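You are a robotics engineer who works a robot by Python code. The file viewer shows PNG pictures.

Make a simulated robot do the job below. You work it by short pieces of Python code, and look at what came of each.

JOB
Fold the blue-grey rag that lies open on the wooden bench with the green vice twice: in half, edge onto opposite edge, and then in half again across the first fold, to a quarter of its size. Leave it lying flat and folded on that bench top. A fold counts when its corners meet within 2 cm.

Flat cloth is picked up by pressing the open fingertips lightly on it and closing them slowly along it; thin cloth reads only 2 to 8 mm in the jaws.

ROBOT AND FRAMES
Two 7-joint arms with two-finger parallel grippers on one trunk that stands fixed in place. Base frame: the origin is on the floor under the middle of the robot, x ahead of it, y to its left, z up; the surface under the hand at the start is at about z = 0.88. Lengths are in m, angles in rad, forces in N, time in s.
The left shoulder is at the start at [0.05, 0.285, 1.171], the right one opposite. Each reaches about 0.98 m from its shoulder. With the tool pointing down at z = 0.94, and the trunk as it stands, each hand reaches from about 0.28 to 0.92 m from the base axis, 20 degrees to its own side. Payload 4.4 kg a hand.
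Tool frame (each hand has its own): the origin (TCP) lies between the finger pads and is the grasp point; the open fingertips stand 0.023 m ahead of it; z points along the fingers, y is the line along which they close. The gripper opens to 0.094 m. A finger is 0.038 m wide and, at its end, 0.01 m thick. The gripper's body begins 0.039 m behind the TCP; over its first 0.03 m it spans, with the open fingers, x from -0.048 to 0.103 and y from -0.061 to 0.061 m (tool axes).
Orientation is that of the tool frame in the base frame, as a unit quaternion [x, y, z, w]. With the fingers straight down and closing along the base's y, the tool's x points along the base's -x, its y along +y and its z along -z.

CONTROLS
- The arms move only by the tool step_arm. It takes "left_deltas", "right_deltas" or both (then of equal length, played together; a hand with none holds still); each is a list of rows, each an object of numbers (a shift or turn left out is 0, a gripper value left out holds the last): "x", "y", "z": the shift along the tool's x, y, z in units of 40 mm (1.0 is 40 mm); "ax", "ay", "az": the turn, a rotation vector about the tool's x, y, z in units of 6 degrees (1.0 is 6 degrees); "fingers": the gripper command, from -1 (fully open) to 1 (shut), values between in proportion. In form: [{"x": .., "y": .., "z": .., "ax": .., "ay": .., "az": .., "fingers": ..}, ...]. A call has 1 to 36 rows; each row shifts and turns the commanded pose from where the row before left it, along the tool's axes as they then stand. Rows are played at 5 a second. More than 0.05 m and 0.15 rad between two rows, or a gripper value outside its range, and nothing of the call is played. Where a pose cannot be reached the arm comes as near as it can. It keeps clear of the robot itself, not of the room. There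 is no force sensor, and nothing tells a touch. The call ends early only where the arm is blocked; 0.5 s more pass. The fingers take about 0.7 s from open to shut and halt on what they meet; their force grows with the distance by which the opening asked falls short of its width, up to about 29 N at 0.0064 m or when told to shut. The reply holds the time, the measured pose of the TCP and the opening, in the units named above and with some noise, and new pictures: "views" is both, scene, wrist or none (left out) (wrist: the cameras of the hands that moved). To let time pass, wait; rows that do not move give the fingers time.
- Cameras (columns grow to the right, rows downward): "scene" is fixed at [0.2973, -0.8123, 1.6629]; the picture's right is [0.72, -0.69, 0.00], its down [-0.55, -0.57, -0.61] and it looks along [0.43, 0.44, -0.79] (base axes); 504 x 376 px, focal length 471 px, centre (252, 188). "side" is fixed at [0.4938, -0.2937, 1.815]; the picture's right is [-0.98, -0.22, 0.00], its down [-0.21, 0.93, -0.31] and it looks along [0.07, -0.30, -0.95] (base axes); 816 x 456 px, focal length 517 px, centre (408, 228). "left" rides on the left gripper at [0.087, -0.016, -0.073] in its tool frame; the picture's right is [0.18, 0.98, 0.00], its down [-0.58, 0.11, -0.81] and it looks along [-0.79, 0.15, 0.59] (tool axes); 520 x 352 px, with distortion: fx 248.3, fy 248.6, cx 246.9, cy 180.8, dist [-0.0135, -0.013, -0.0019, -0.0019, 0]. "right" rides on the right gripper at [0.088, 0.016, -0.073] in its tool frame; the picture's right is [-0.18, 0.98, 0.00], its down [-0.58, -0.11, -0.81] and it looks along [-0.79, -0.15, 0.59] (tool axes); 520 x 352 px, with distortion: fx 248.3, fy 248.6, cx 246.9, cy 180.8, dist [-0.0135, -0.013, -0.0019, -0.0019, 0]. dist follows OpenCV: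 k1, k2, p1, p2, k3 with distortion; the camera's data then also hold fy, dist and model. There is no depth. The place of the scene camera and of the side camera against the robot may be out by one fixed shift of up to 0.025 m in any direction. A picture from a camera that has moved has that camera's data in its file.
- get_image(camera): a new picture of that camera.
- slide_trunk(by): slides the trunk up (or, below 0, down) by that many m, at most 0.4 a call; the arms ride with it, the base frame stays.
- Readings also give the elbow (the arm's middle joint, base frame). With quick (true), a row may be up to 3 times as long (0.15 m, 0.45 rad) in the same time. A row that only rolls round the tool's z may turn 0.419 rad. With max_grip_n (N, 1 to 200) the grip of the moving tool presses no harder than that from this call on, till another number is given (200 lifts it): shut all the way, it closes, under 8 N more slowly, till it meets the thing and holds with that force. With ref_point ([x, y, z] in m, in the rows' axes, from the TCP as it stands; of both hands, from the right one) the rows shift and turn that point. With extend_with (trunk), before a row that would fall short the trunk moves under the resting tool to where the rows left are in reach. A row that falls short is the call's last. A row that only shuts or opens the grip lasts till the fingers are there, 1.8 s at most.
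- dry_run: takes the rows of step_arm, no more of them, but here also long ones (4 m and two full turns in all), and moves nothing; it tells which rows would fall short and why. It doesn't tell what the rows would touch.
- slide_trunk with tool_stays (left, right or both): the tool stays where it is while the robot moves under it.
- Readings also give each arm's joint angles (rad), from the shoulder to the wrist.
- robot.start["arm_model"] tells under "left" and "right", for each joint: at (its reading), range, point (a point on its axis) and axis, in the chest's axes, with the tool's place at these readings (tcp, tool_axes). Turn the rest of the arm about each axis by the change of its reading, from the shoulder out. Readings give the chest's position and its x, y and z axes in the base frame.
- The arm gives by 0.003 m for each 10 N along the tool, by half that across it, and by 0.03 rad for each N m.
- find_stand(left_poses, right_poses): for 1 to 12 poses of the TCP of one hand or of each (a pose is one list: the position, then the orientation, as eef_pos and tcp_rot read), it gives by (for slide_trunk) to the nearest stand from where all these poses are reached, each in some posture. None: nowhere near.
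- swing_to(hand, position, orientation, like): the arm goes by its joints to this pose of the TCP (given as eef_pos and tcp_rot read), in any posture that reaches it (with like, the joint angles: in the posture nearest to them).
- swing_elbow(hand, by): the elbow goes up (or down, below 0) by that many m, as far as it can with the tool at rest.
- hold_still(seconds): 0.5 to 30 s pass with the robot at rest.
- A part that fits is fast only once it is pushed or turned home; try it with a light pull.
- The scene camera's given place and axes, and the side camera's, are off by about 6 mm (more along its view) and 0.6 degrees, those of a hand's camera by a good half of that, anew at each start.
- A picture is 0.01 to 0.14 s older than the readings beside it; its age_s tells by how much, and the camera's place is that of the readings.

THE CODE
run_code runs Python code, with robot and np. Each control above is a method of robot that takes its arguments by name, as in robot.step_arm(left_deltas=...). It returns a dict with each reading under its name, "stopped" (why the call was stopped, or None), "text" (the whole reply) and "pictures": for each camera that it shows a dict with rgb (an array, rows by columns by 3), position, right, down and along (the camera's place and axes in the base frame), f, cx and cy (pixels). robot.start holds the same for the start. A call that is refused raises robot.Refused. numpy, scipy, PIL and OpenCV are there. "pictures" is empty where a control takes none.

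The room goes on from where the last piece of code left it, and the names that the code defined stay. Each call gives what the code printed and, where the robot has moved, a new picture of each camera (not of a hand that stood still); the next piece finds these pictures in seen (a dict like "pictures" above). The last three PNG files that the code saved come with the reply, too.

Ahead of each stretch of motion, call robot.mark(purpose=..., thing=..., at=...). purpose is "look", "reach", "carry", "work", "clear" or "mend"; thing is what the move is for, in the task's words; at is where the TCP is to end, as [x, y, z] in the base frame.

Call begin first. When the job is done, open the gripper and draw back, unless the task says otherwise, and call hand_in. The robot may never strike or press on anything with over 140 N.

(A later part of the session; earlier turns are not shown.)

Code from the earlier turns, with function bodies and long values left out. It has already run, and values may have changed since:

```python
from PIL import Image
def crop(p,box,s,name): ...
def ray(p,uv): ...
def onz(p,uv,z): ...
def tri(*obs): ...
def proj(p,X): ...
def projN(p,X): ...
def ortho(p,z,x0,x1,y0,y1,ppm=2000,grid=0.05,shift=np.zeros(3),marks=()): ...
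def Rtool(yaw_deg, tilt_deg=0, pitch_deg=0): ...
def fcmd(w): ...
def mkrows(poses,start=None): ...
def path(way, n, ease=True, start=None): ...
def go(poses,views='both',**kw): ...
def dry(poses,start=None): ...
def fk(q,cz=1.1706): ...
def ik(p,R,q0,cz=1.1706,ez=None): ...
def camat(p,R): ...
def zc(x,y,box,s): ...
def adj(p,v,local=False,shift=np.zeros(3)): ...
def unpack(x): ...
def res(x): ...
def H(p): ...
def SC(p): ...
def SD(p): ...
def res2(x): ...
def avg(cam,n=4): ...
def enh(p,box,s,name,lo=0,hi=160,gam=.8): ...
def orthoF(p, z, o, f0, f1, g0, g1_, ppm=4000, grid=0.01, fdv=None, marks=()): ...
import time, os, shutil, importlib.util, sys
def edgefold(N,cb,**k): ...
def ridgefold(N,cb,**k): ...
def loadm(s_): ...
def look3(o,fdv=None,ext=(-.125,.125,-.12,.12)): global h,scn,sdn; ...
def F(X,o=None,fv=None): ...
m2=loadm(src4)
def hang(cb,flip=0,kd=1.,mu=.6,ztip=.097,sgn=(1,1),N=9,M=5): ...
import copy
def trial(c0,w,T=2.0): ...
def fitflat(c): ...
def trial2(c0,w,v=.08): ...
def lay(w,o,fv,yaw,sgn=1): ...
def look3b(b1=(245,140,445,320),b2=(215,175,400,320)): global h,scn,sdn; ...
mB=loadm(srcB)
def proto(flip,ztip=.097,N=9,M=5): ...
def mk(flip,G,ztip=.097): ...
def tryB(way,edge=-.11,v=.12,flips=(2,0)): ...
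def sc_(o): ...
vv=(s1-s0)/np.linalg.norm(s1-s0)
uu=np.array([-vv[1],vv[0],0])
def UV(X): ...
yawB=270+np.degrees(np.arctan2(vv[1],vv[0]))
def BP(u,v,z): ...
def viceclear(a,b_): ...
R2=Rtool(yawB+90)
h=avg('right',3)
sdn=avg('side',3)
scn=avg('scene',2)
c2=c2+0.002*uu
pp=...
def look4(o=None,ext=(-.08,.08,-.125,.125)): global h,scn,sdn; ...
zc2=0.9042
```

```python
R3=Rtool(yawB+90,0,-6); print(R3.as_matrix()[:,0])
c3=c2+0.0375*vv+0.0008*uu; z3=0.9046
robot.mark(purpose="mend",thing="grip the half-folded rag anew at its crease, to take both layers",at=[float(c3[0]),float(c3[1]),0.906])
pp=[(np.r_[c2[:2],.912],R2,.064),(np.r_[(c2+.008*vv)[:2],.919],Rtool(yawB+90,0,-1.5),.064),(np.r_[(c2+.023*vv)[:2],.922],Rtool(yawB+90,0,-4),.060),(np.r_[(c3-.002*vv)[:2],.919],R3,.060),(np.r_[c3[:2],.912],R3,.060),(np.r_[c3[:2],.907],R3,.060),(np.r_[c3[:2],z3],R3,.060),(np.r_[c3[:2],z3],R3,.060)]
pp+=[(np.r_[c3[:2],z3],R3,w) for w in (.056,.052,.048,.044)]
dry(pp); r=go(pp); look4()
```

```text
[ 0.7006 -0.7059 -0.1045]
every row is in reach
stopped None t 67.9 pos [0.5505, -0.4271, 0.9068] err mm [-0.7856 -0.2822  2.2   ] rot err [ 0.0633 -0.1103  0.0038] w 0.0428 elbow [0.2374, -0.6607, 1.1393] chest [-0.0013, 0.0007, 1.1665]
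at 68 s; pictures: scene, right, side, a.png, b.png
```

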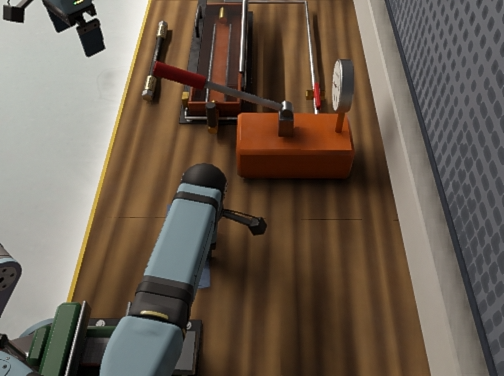

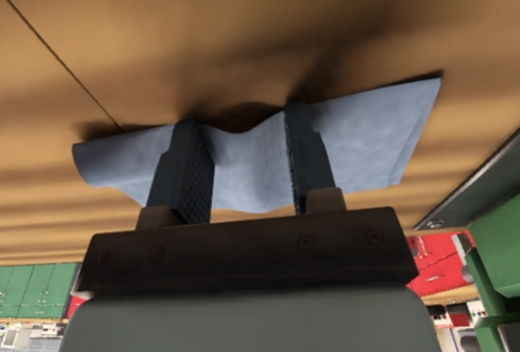

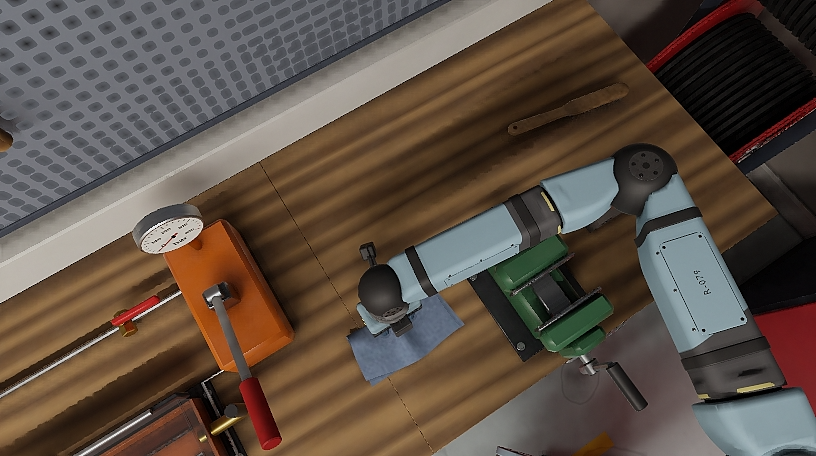

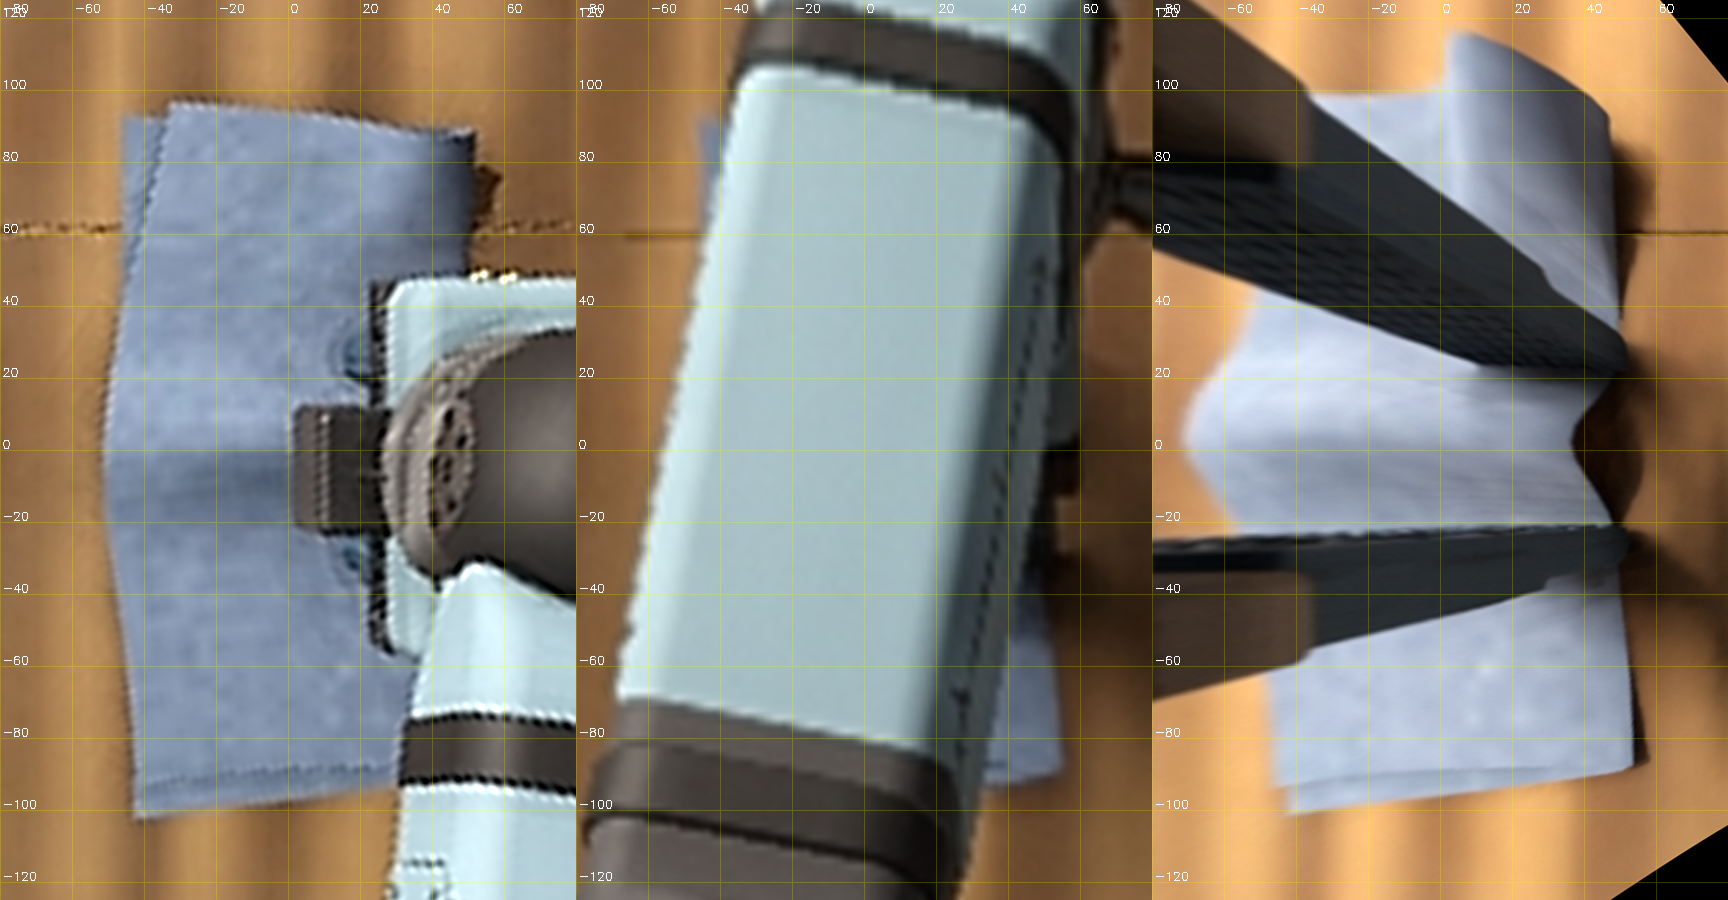

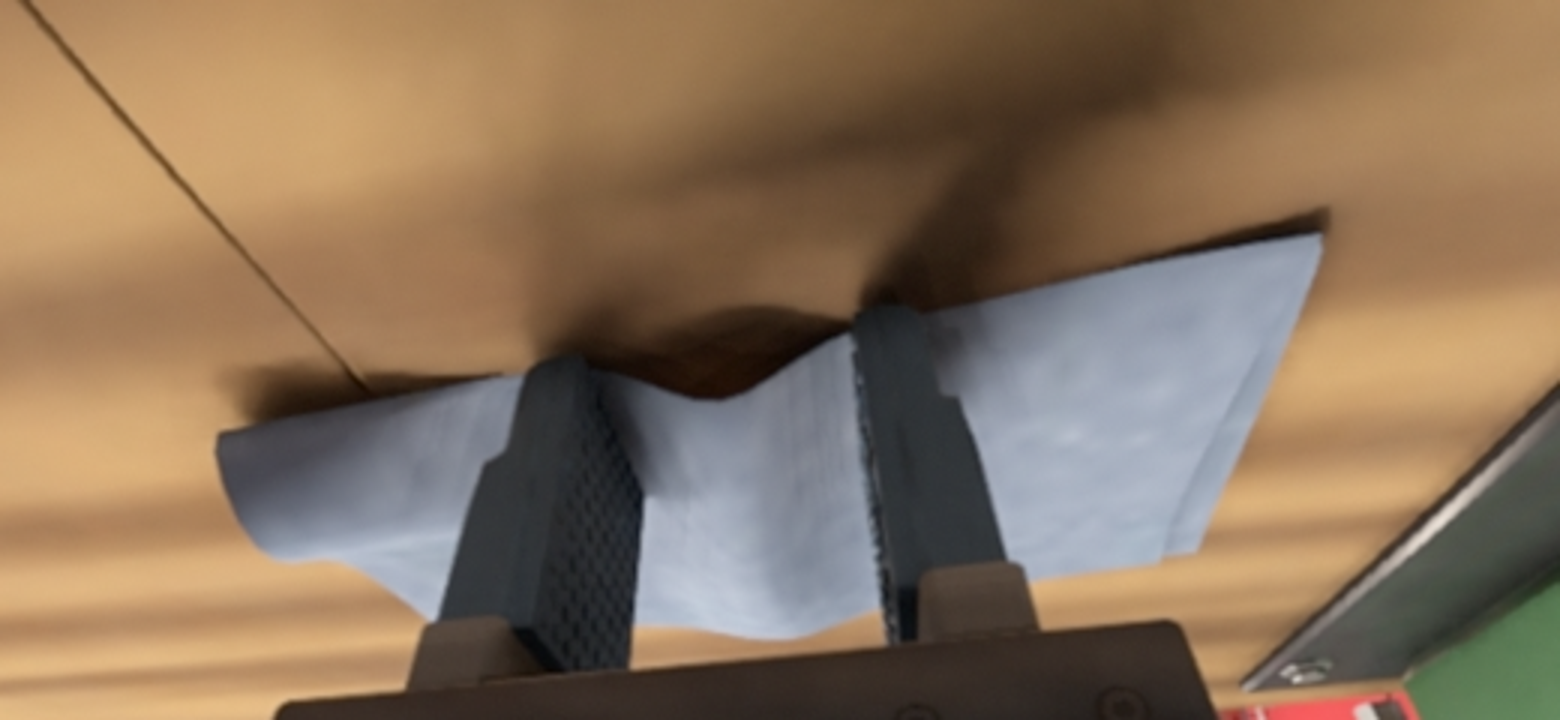

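```python
z3=0.9052
robot.mark(purpose="work",thing="pinch up both layers of the rag along the second fold line",at=[float(c3[0]),float(c3[1]),0.906])
r=go([(np.r_[c3[:2],z3],R3,w) for w in (.039,.035,.031,.027,.023,.019)]); look4()
```

```text
stopped None t 70.5 pos [0.5509, -0.4271, 0.9073] err mm [-0.3856 -0.2822  2.1   ] rot err [-0.0863 -0.172   0.0116] w 0.0186 elbow [0.2396, -0.6594, 1.1434] chest [-0.0012, 0.0006, 1.1665]
at 71 s; pictures: scene, right, side, a.png, b.png
```

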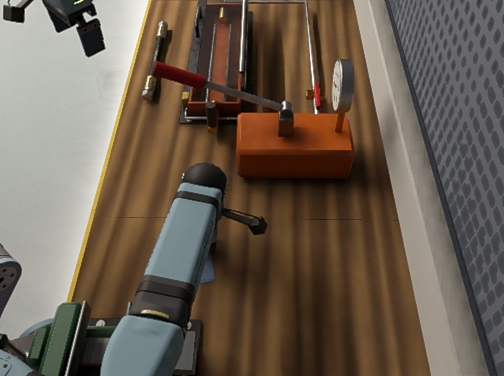

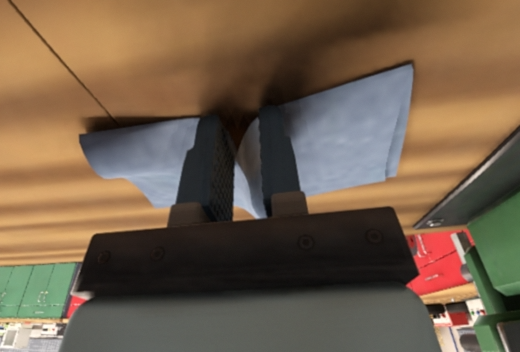

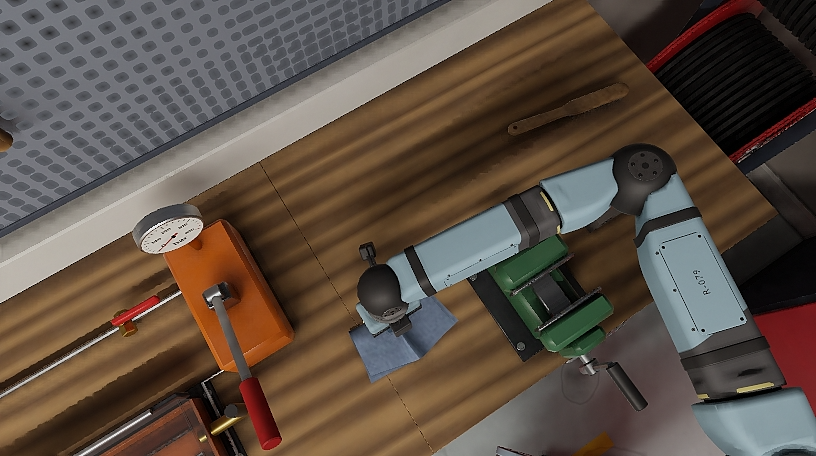

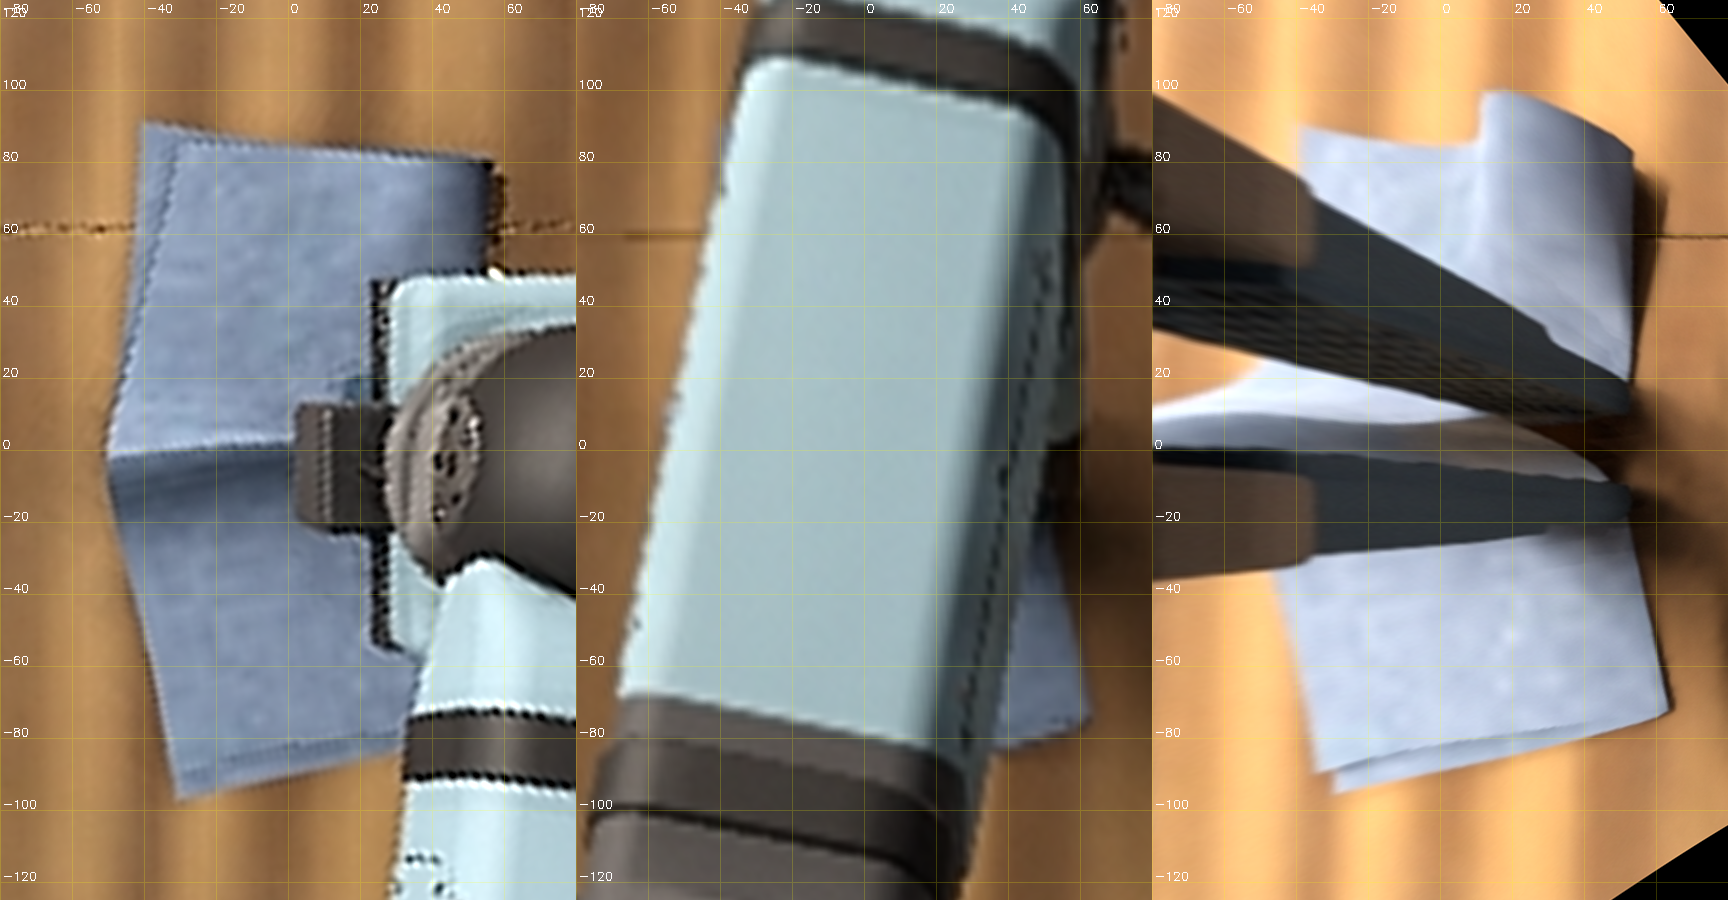

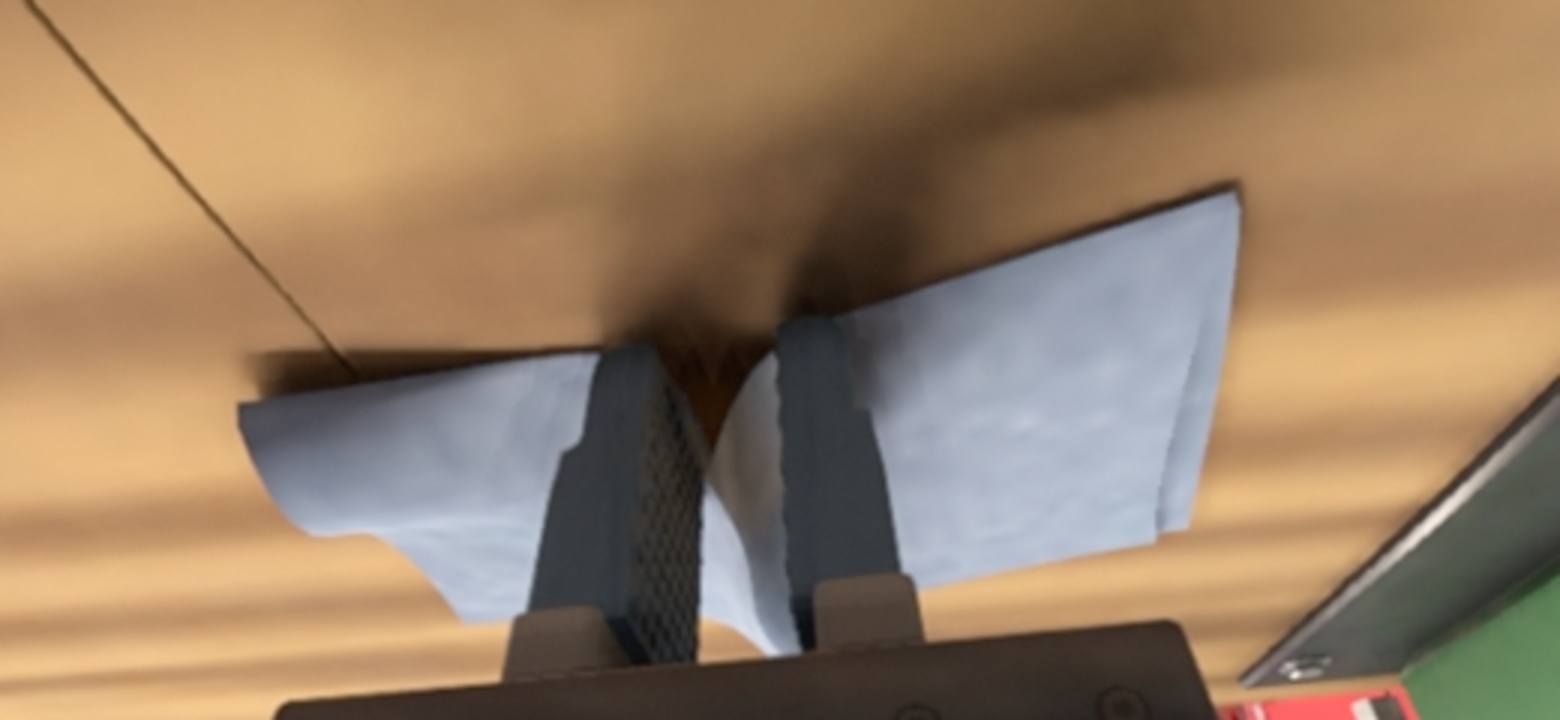

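```python
r=go([(np.r_[c3[:2],z],R3,w) for w,z in zip((.015,.011,.007,.003,0,0),(.9054,.9056,.9058,.906,.906,.906))]); look4()
```

```text
stopped None t 73.5 pos [0.5525, -0.4273, 0.9058] err mm [ 1.2144 -0.4822 -0.2   ] rot err [ 0.0193 -0.2159  0.0061] w 0.0046 elbow [0.239, -0.6588, 1.1388] chest [-0.001, 0.0005, 1.1665]
at 73 s; pictures: scene, right, side, a.png, b.png
```

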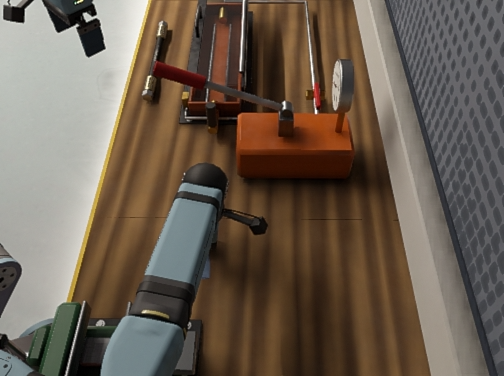

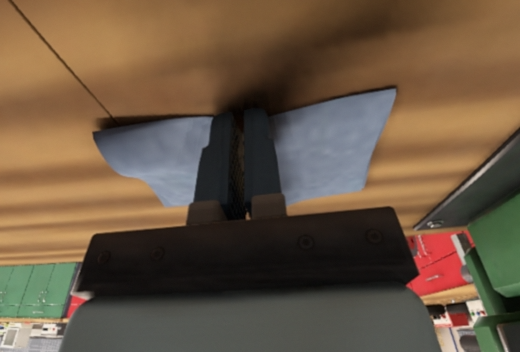

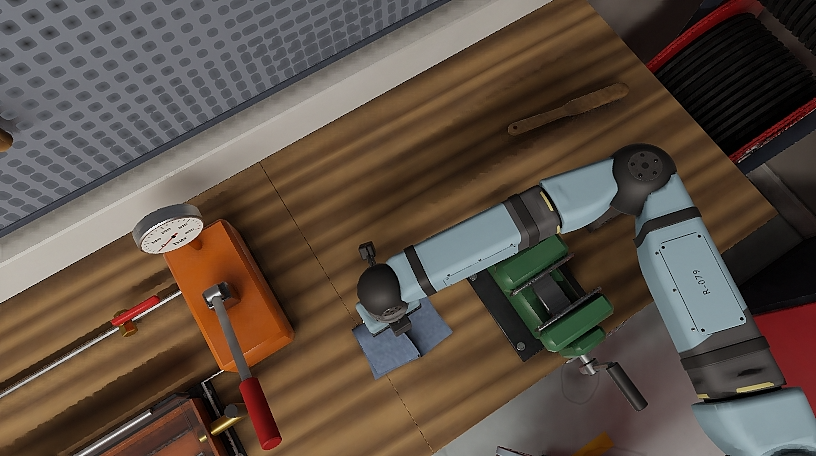

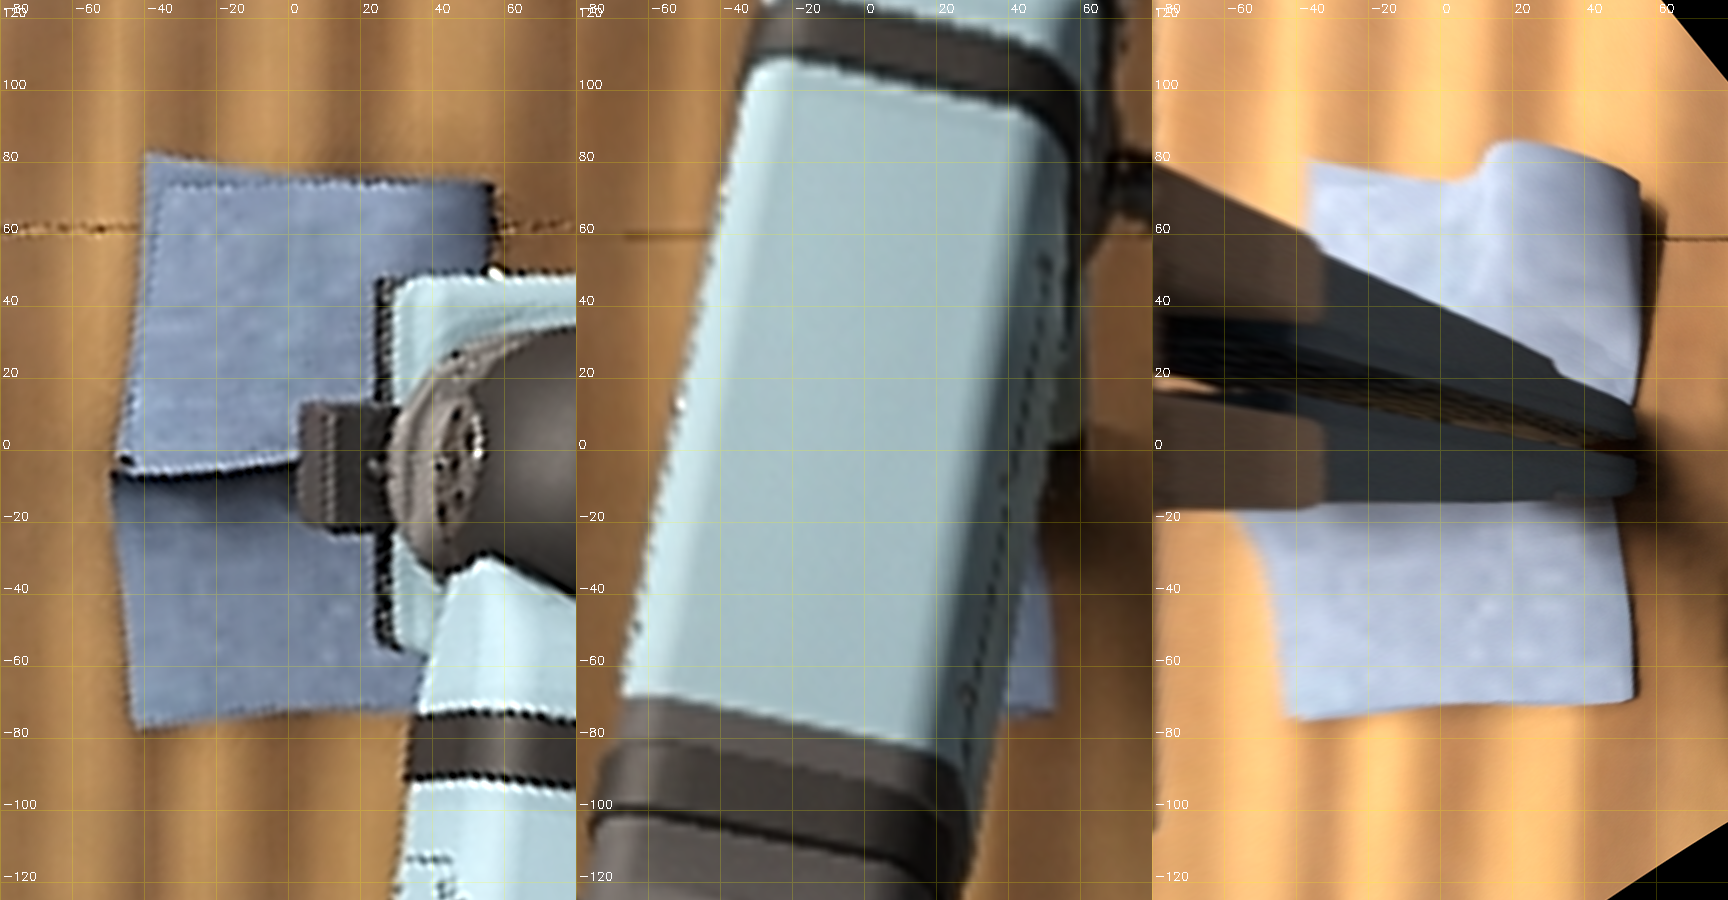

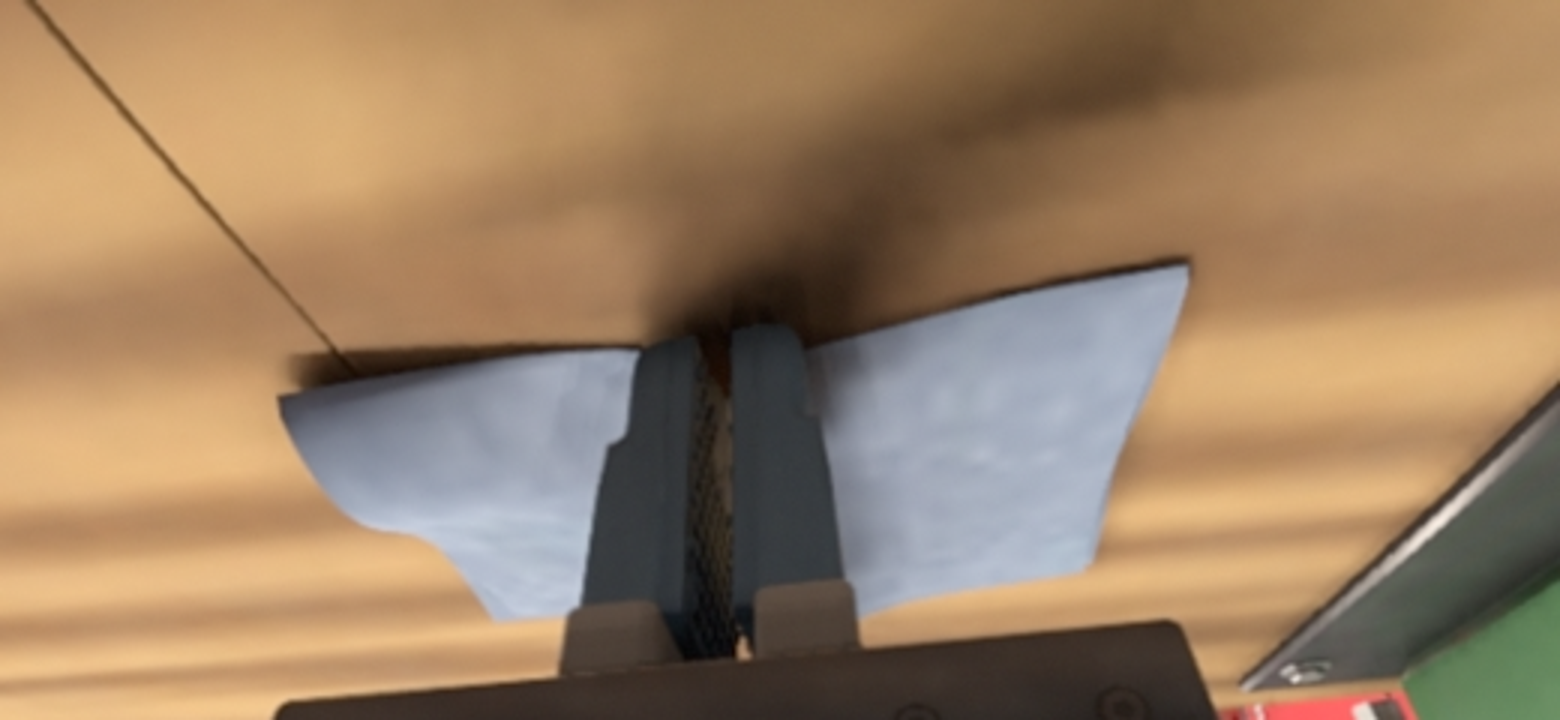

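```python
def proto2(flip,ztip,bias):
    c=m2.Cloth(N=5,M=5,c=.02,flip=flip,L=.098); u,v=c.uv.T; y=v+.049-.012
    c.x=np.c_[bias*0.004*(np.clip(y,0,1)/.086)**2,y,ztip+.0245-u+.001]
    ids=[i for i in range(len(u)) if u[i]<.03 and v[i]<-.02]; c.O=np.array([0,0,ztip+.023]); c.loc=np.c_[np.zeros(len(ids)),y[ids],.0015-u[ids]]; c.pin=np.eye(len(u))[ids]; return c
G2=np.array(np.meshgrid([.019,.022,.026],[.05,1.],[.1,.25,.6],indexing='ij')).reshape(3,-1).T
def mk2(flip,bias,pitch):
    c=proto2(flip,.105,bias); b=mB.Batch(c,G2[:,0],G2[:,2]); b.ke=np.where((c.l0>c.l*1.2)[:,None],G2[None,:,1]*36,36).astype(np.float32)
    b.move([0,0,.128+abs(pitch)*.001,0,0,pitch],.4); b.move([0,0,.128+abs(pitch)*.001,0,0,pitch],1.0); return b
H2={p:[mk2(2,1,p),mk2(2,-1,p)] for p in (0,-20)}
for p in H2: print(p,np.round(H2[p][0].x[[4,24,20]][:,[3,9,15]].transpose(1,0,2)*1000).tolist())
def try2(way,pitch,v=.1):
    o=[]
    for b in H2[pitch]:
        b=copy.deepcopy(b)
        for p in way:
            p=np.array(p,float); d=np.linalg.norm(p[:3]-b.pose[0,:3])+np.abs(p[3:]-b.pose[0,3:]).max()*.001; b.move(p,max(.2,d/v))
        b.free(.5); o.append(b)
    return o
t=time.time()
for pitch in (0,-20):
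  for th0 in (-5,-15,-28):
    o=try2([[-.01,0,.112+abs(pitch)*.0007,th0,0,pitch],[-.06,0,.08+abs(pitch)*.0004,min(th0-5,-18),0,pitch*.6],[-.105,0,.048,-32,0,pitch*.2],[-.13,0,.03,-39,0,0]],pitch)
    print(pitch,th0,[int((b.flat()<.012).sum()) for b in o],'of',len(G2))
print(time.time()-t)
u2=-.118
W3=[(np.r_[c3[:2],.99],R3,0),(BP(u2,.245,.125),Rtool(yawB,-10),0),(BP(u2,.305,.08),Rtool(yawB,-22),0),(BP(u2,.35,.048),Rtool(yawB,-32),0),(BP(u2,.375,.031),Rtool(yawB,-38),0),(BP(u2,.395,.046),Rtool(yawB,-38),0),(BP(u2,.41,.10),Rtool(yawB,-25),0)]
dry(W3)
```

```text
0 [[[-50.0, 17.0, 99.0], [-29.0, 57.0, 20.0], [7.0, -13.0, 32.0]], [[-58.0, 42.0, 111.0], [-29.0, 61.0, 21.0], [10.0, -13.0, 32.0]], [[37.0, 75.0, 121.0], [20.0, 74.0, 25.0], [-10.0, -15.0, 32.0]]]
-20 [[[-14.0, 78.0, 115.0], [4.0, 44.0, 26.0], [-6.0, -46.0, 62.0]], [[0.0, 81.0, 117.0], [0.0, 45.0, 26.0], [-0.0, -46.0, 62.0]], [[0.0, 81.0, 117.0], [0.0, 45.0, 26.0], [-0.0, -46.0, 62.0]]]
0 -5 [13, 14] of 18
0 -15 [13, 17] of 18
0 -28 [14, 14] of 18
-20 -5 [18, 17] of 18
-20 -15 [18, 17] of 18
-20 -28 [10, 11] of 18
6.583026885986328
every row is in reach
at 73 s; pictures: scene, side
```

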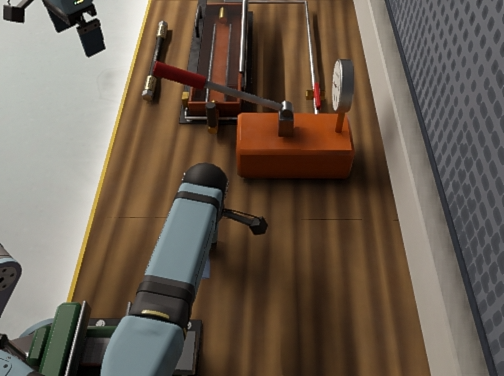

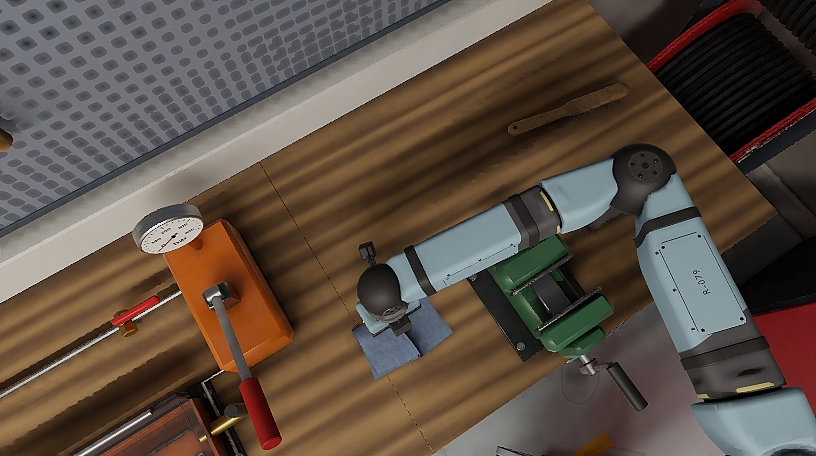

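```python
pl_=np.r_[(c3-0.004*uu+0.012*vv)[:2],1.018]
robot.mark(purpose="work",thing="second fold of the rag: lift the fold line so the ends meet",at=[float(x) for x in pl_])
pp=path([(np.r_[c3[:2],.95],Rtool(yawB+90,0,-3),0),(np.r_[(c3+.004*vv)[:2],.985],Rtool(yawB+90,0,7),0),(pl_,Rtool(yawB+90,0,15),0)],13)
dry(pp); r=go(pp)
look3b((320,260,520,440),(110,170,295,330))
```

```text
every row is in reach
stopped None t 76.5 pos [0.5564, -0.4383, 1.0175] err mm [-0.4999 -0.1474 -0.5   ] rot err [-0.1076 -0.1695  0.4551] w 0.0046 elbow [0.2232, -0.6671, 1.1733] chest [-0.0001, -0.0, 1.1698]
at 77 s; pictures: scene, right, side, a.png, b.png, c.png
```

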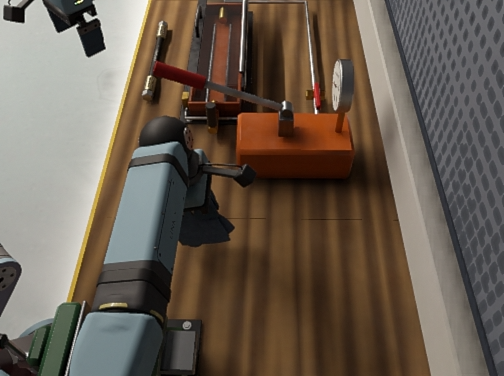

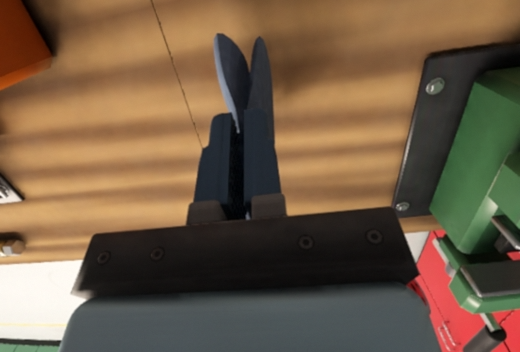

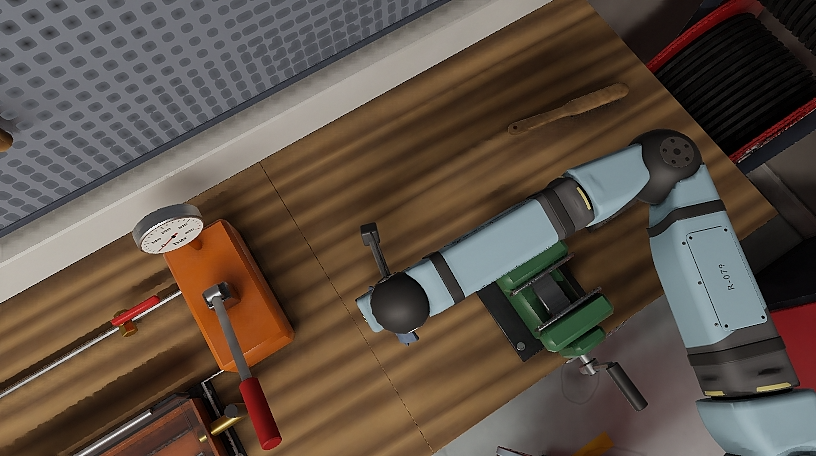

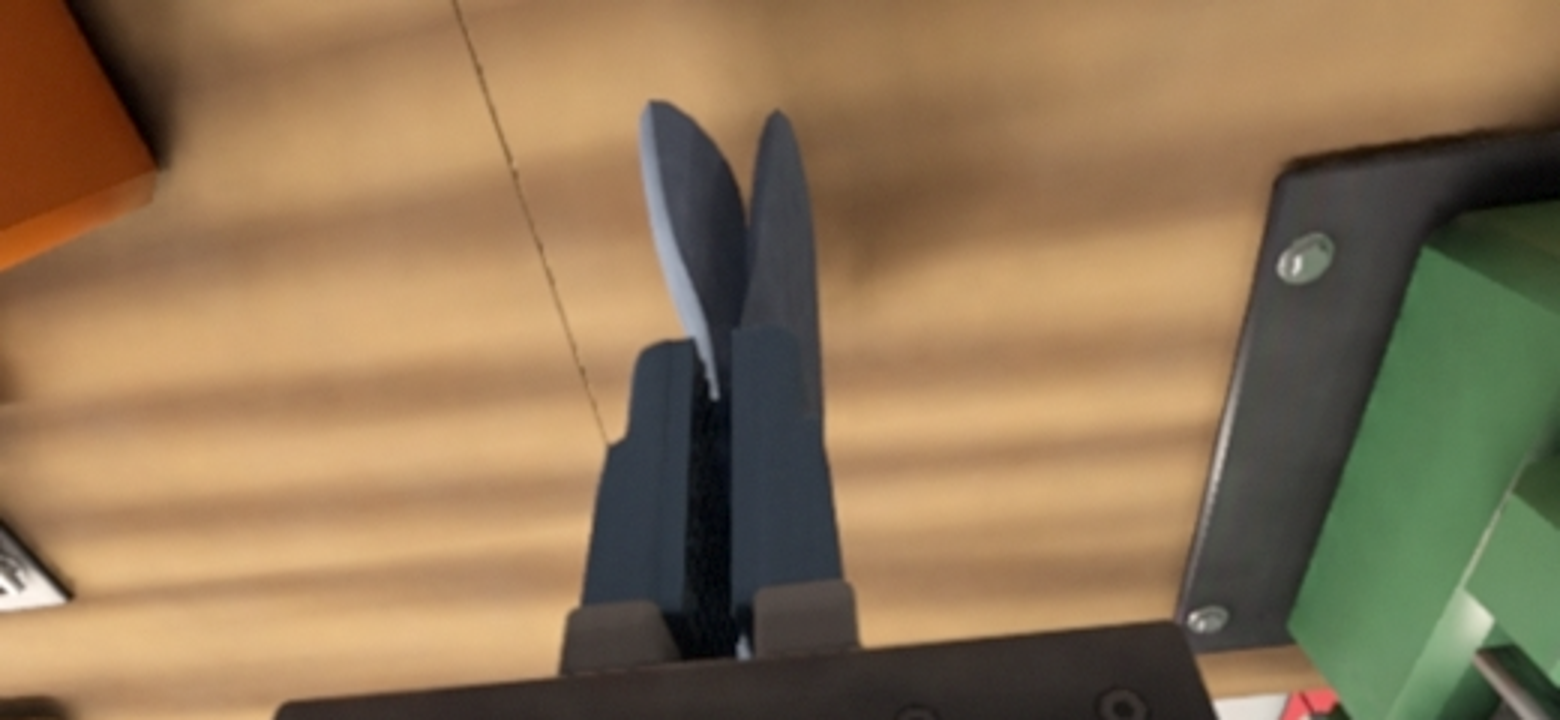

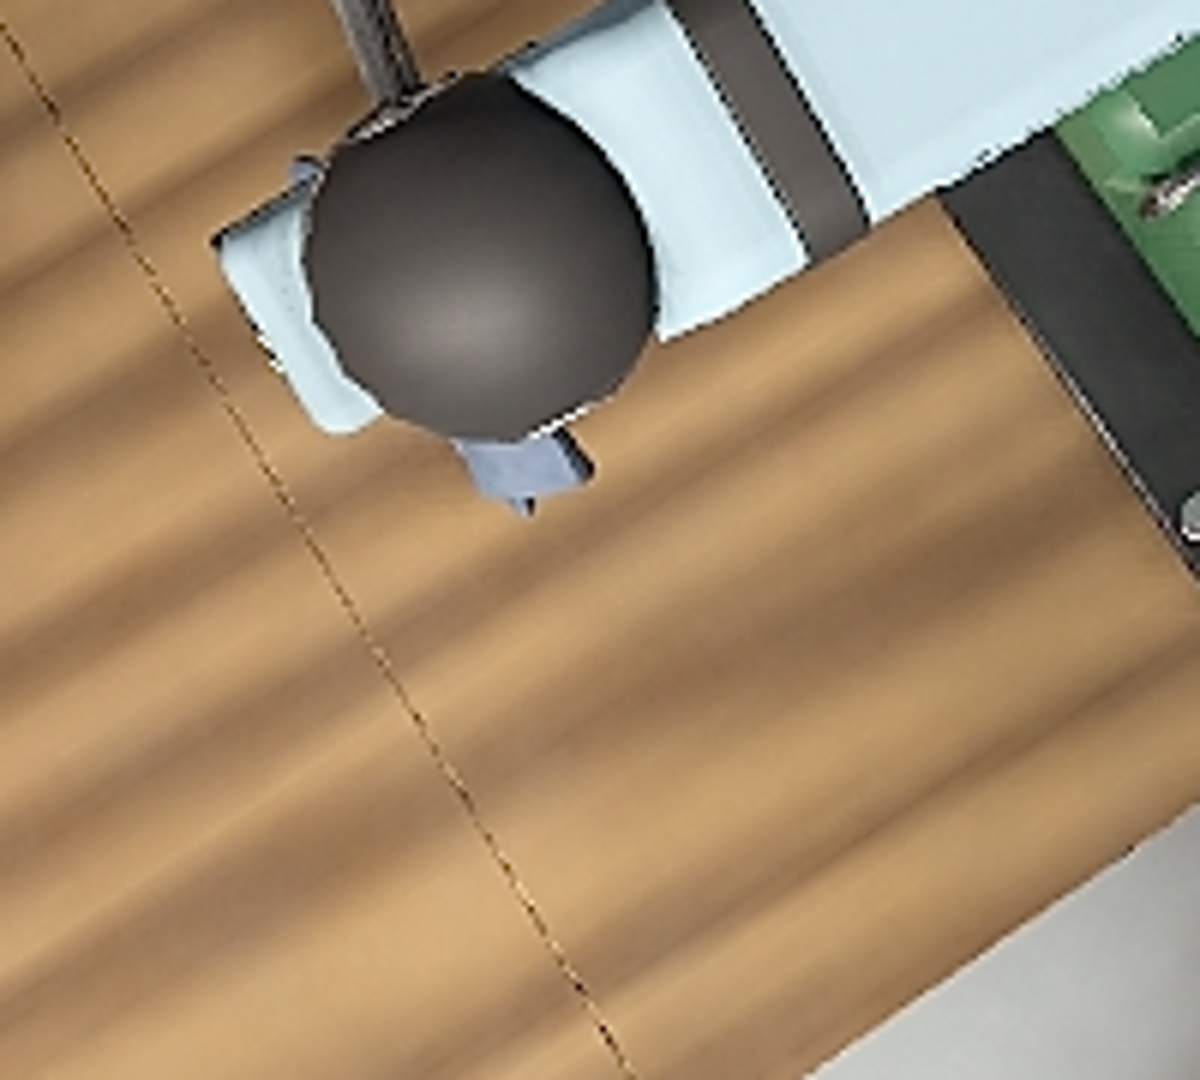

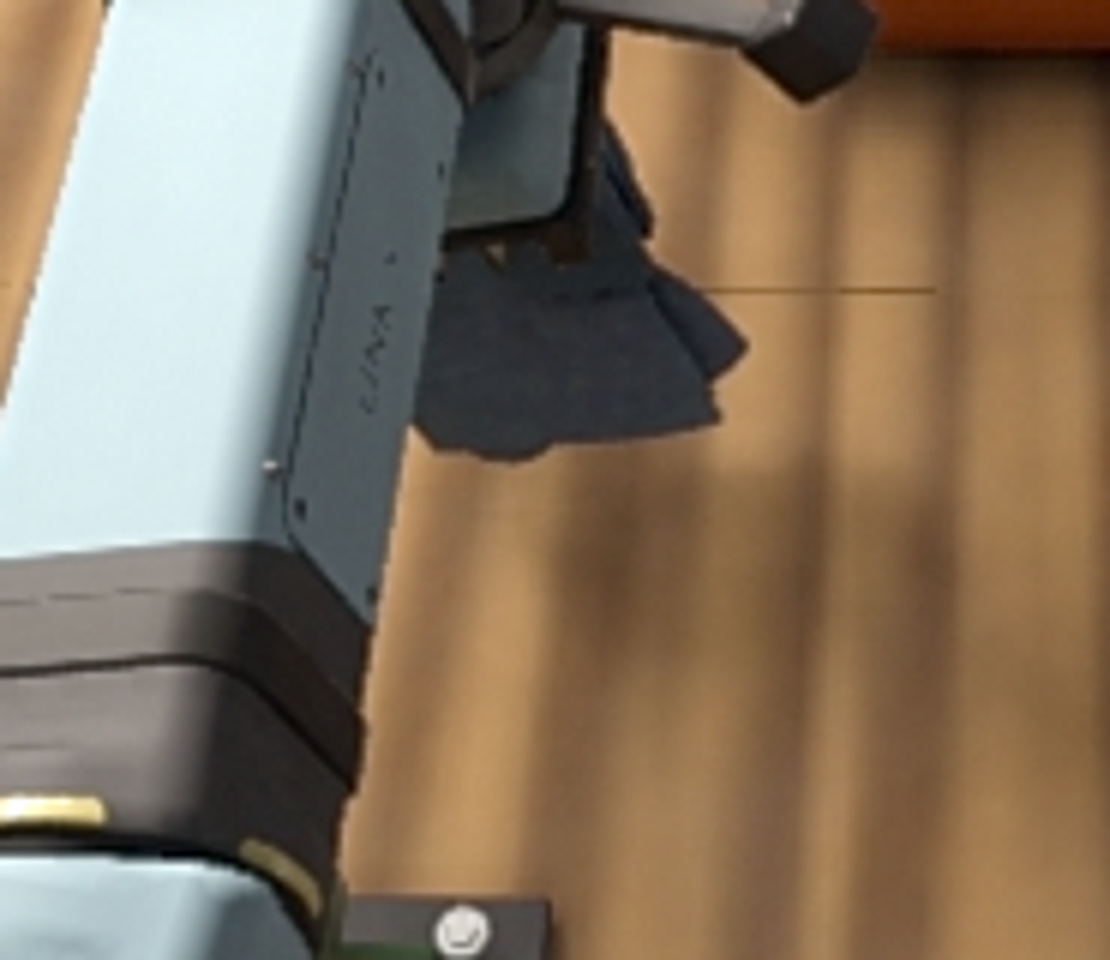

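```python
robot.mark(purpose="work",thing="second fold of the rag: lay the quarter packet flat on the vice's bench",at=[float(x) for x in BP(u2,.375,.032)])
pp=path([(BP(-.10,.24,.139),Rtool(yawB+35,-4,15),0),(BP(u2,.252,.128),Rtool(yawB,-13,15),0),(BP(u2,.305,.088),Rtool(yawB,-21,6),0)],23)
dry(pp); r=go(pp)
look3b((290,210,490,390),(160,190,345,350))
```

```text
every row is in reach
stopped None t 82.2 pos [0.5656, -0.5234, 0.9689] err mm [-0.6707 -0.8538  0.9   ] rot err [0.1253 0.1609 0.1651] w 0.0046 elbow [0.2328, -0.6623, 1.1518] chest [0.0007, 0.0002, 1.1729]
at 83 s; pictures: scene, right, side, a.png, b.png, c.png
```

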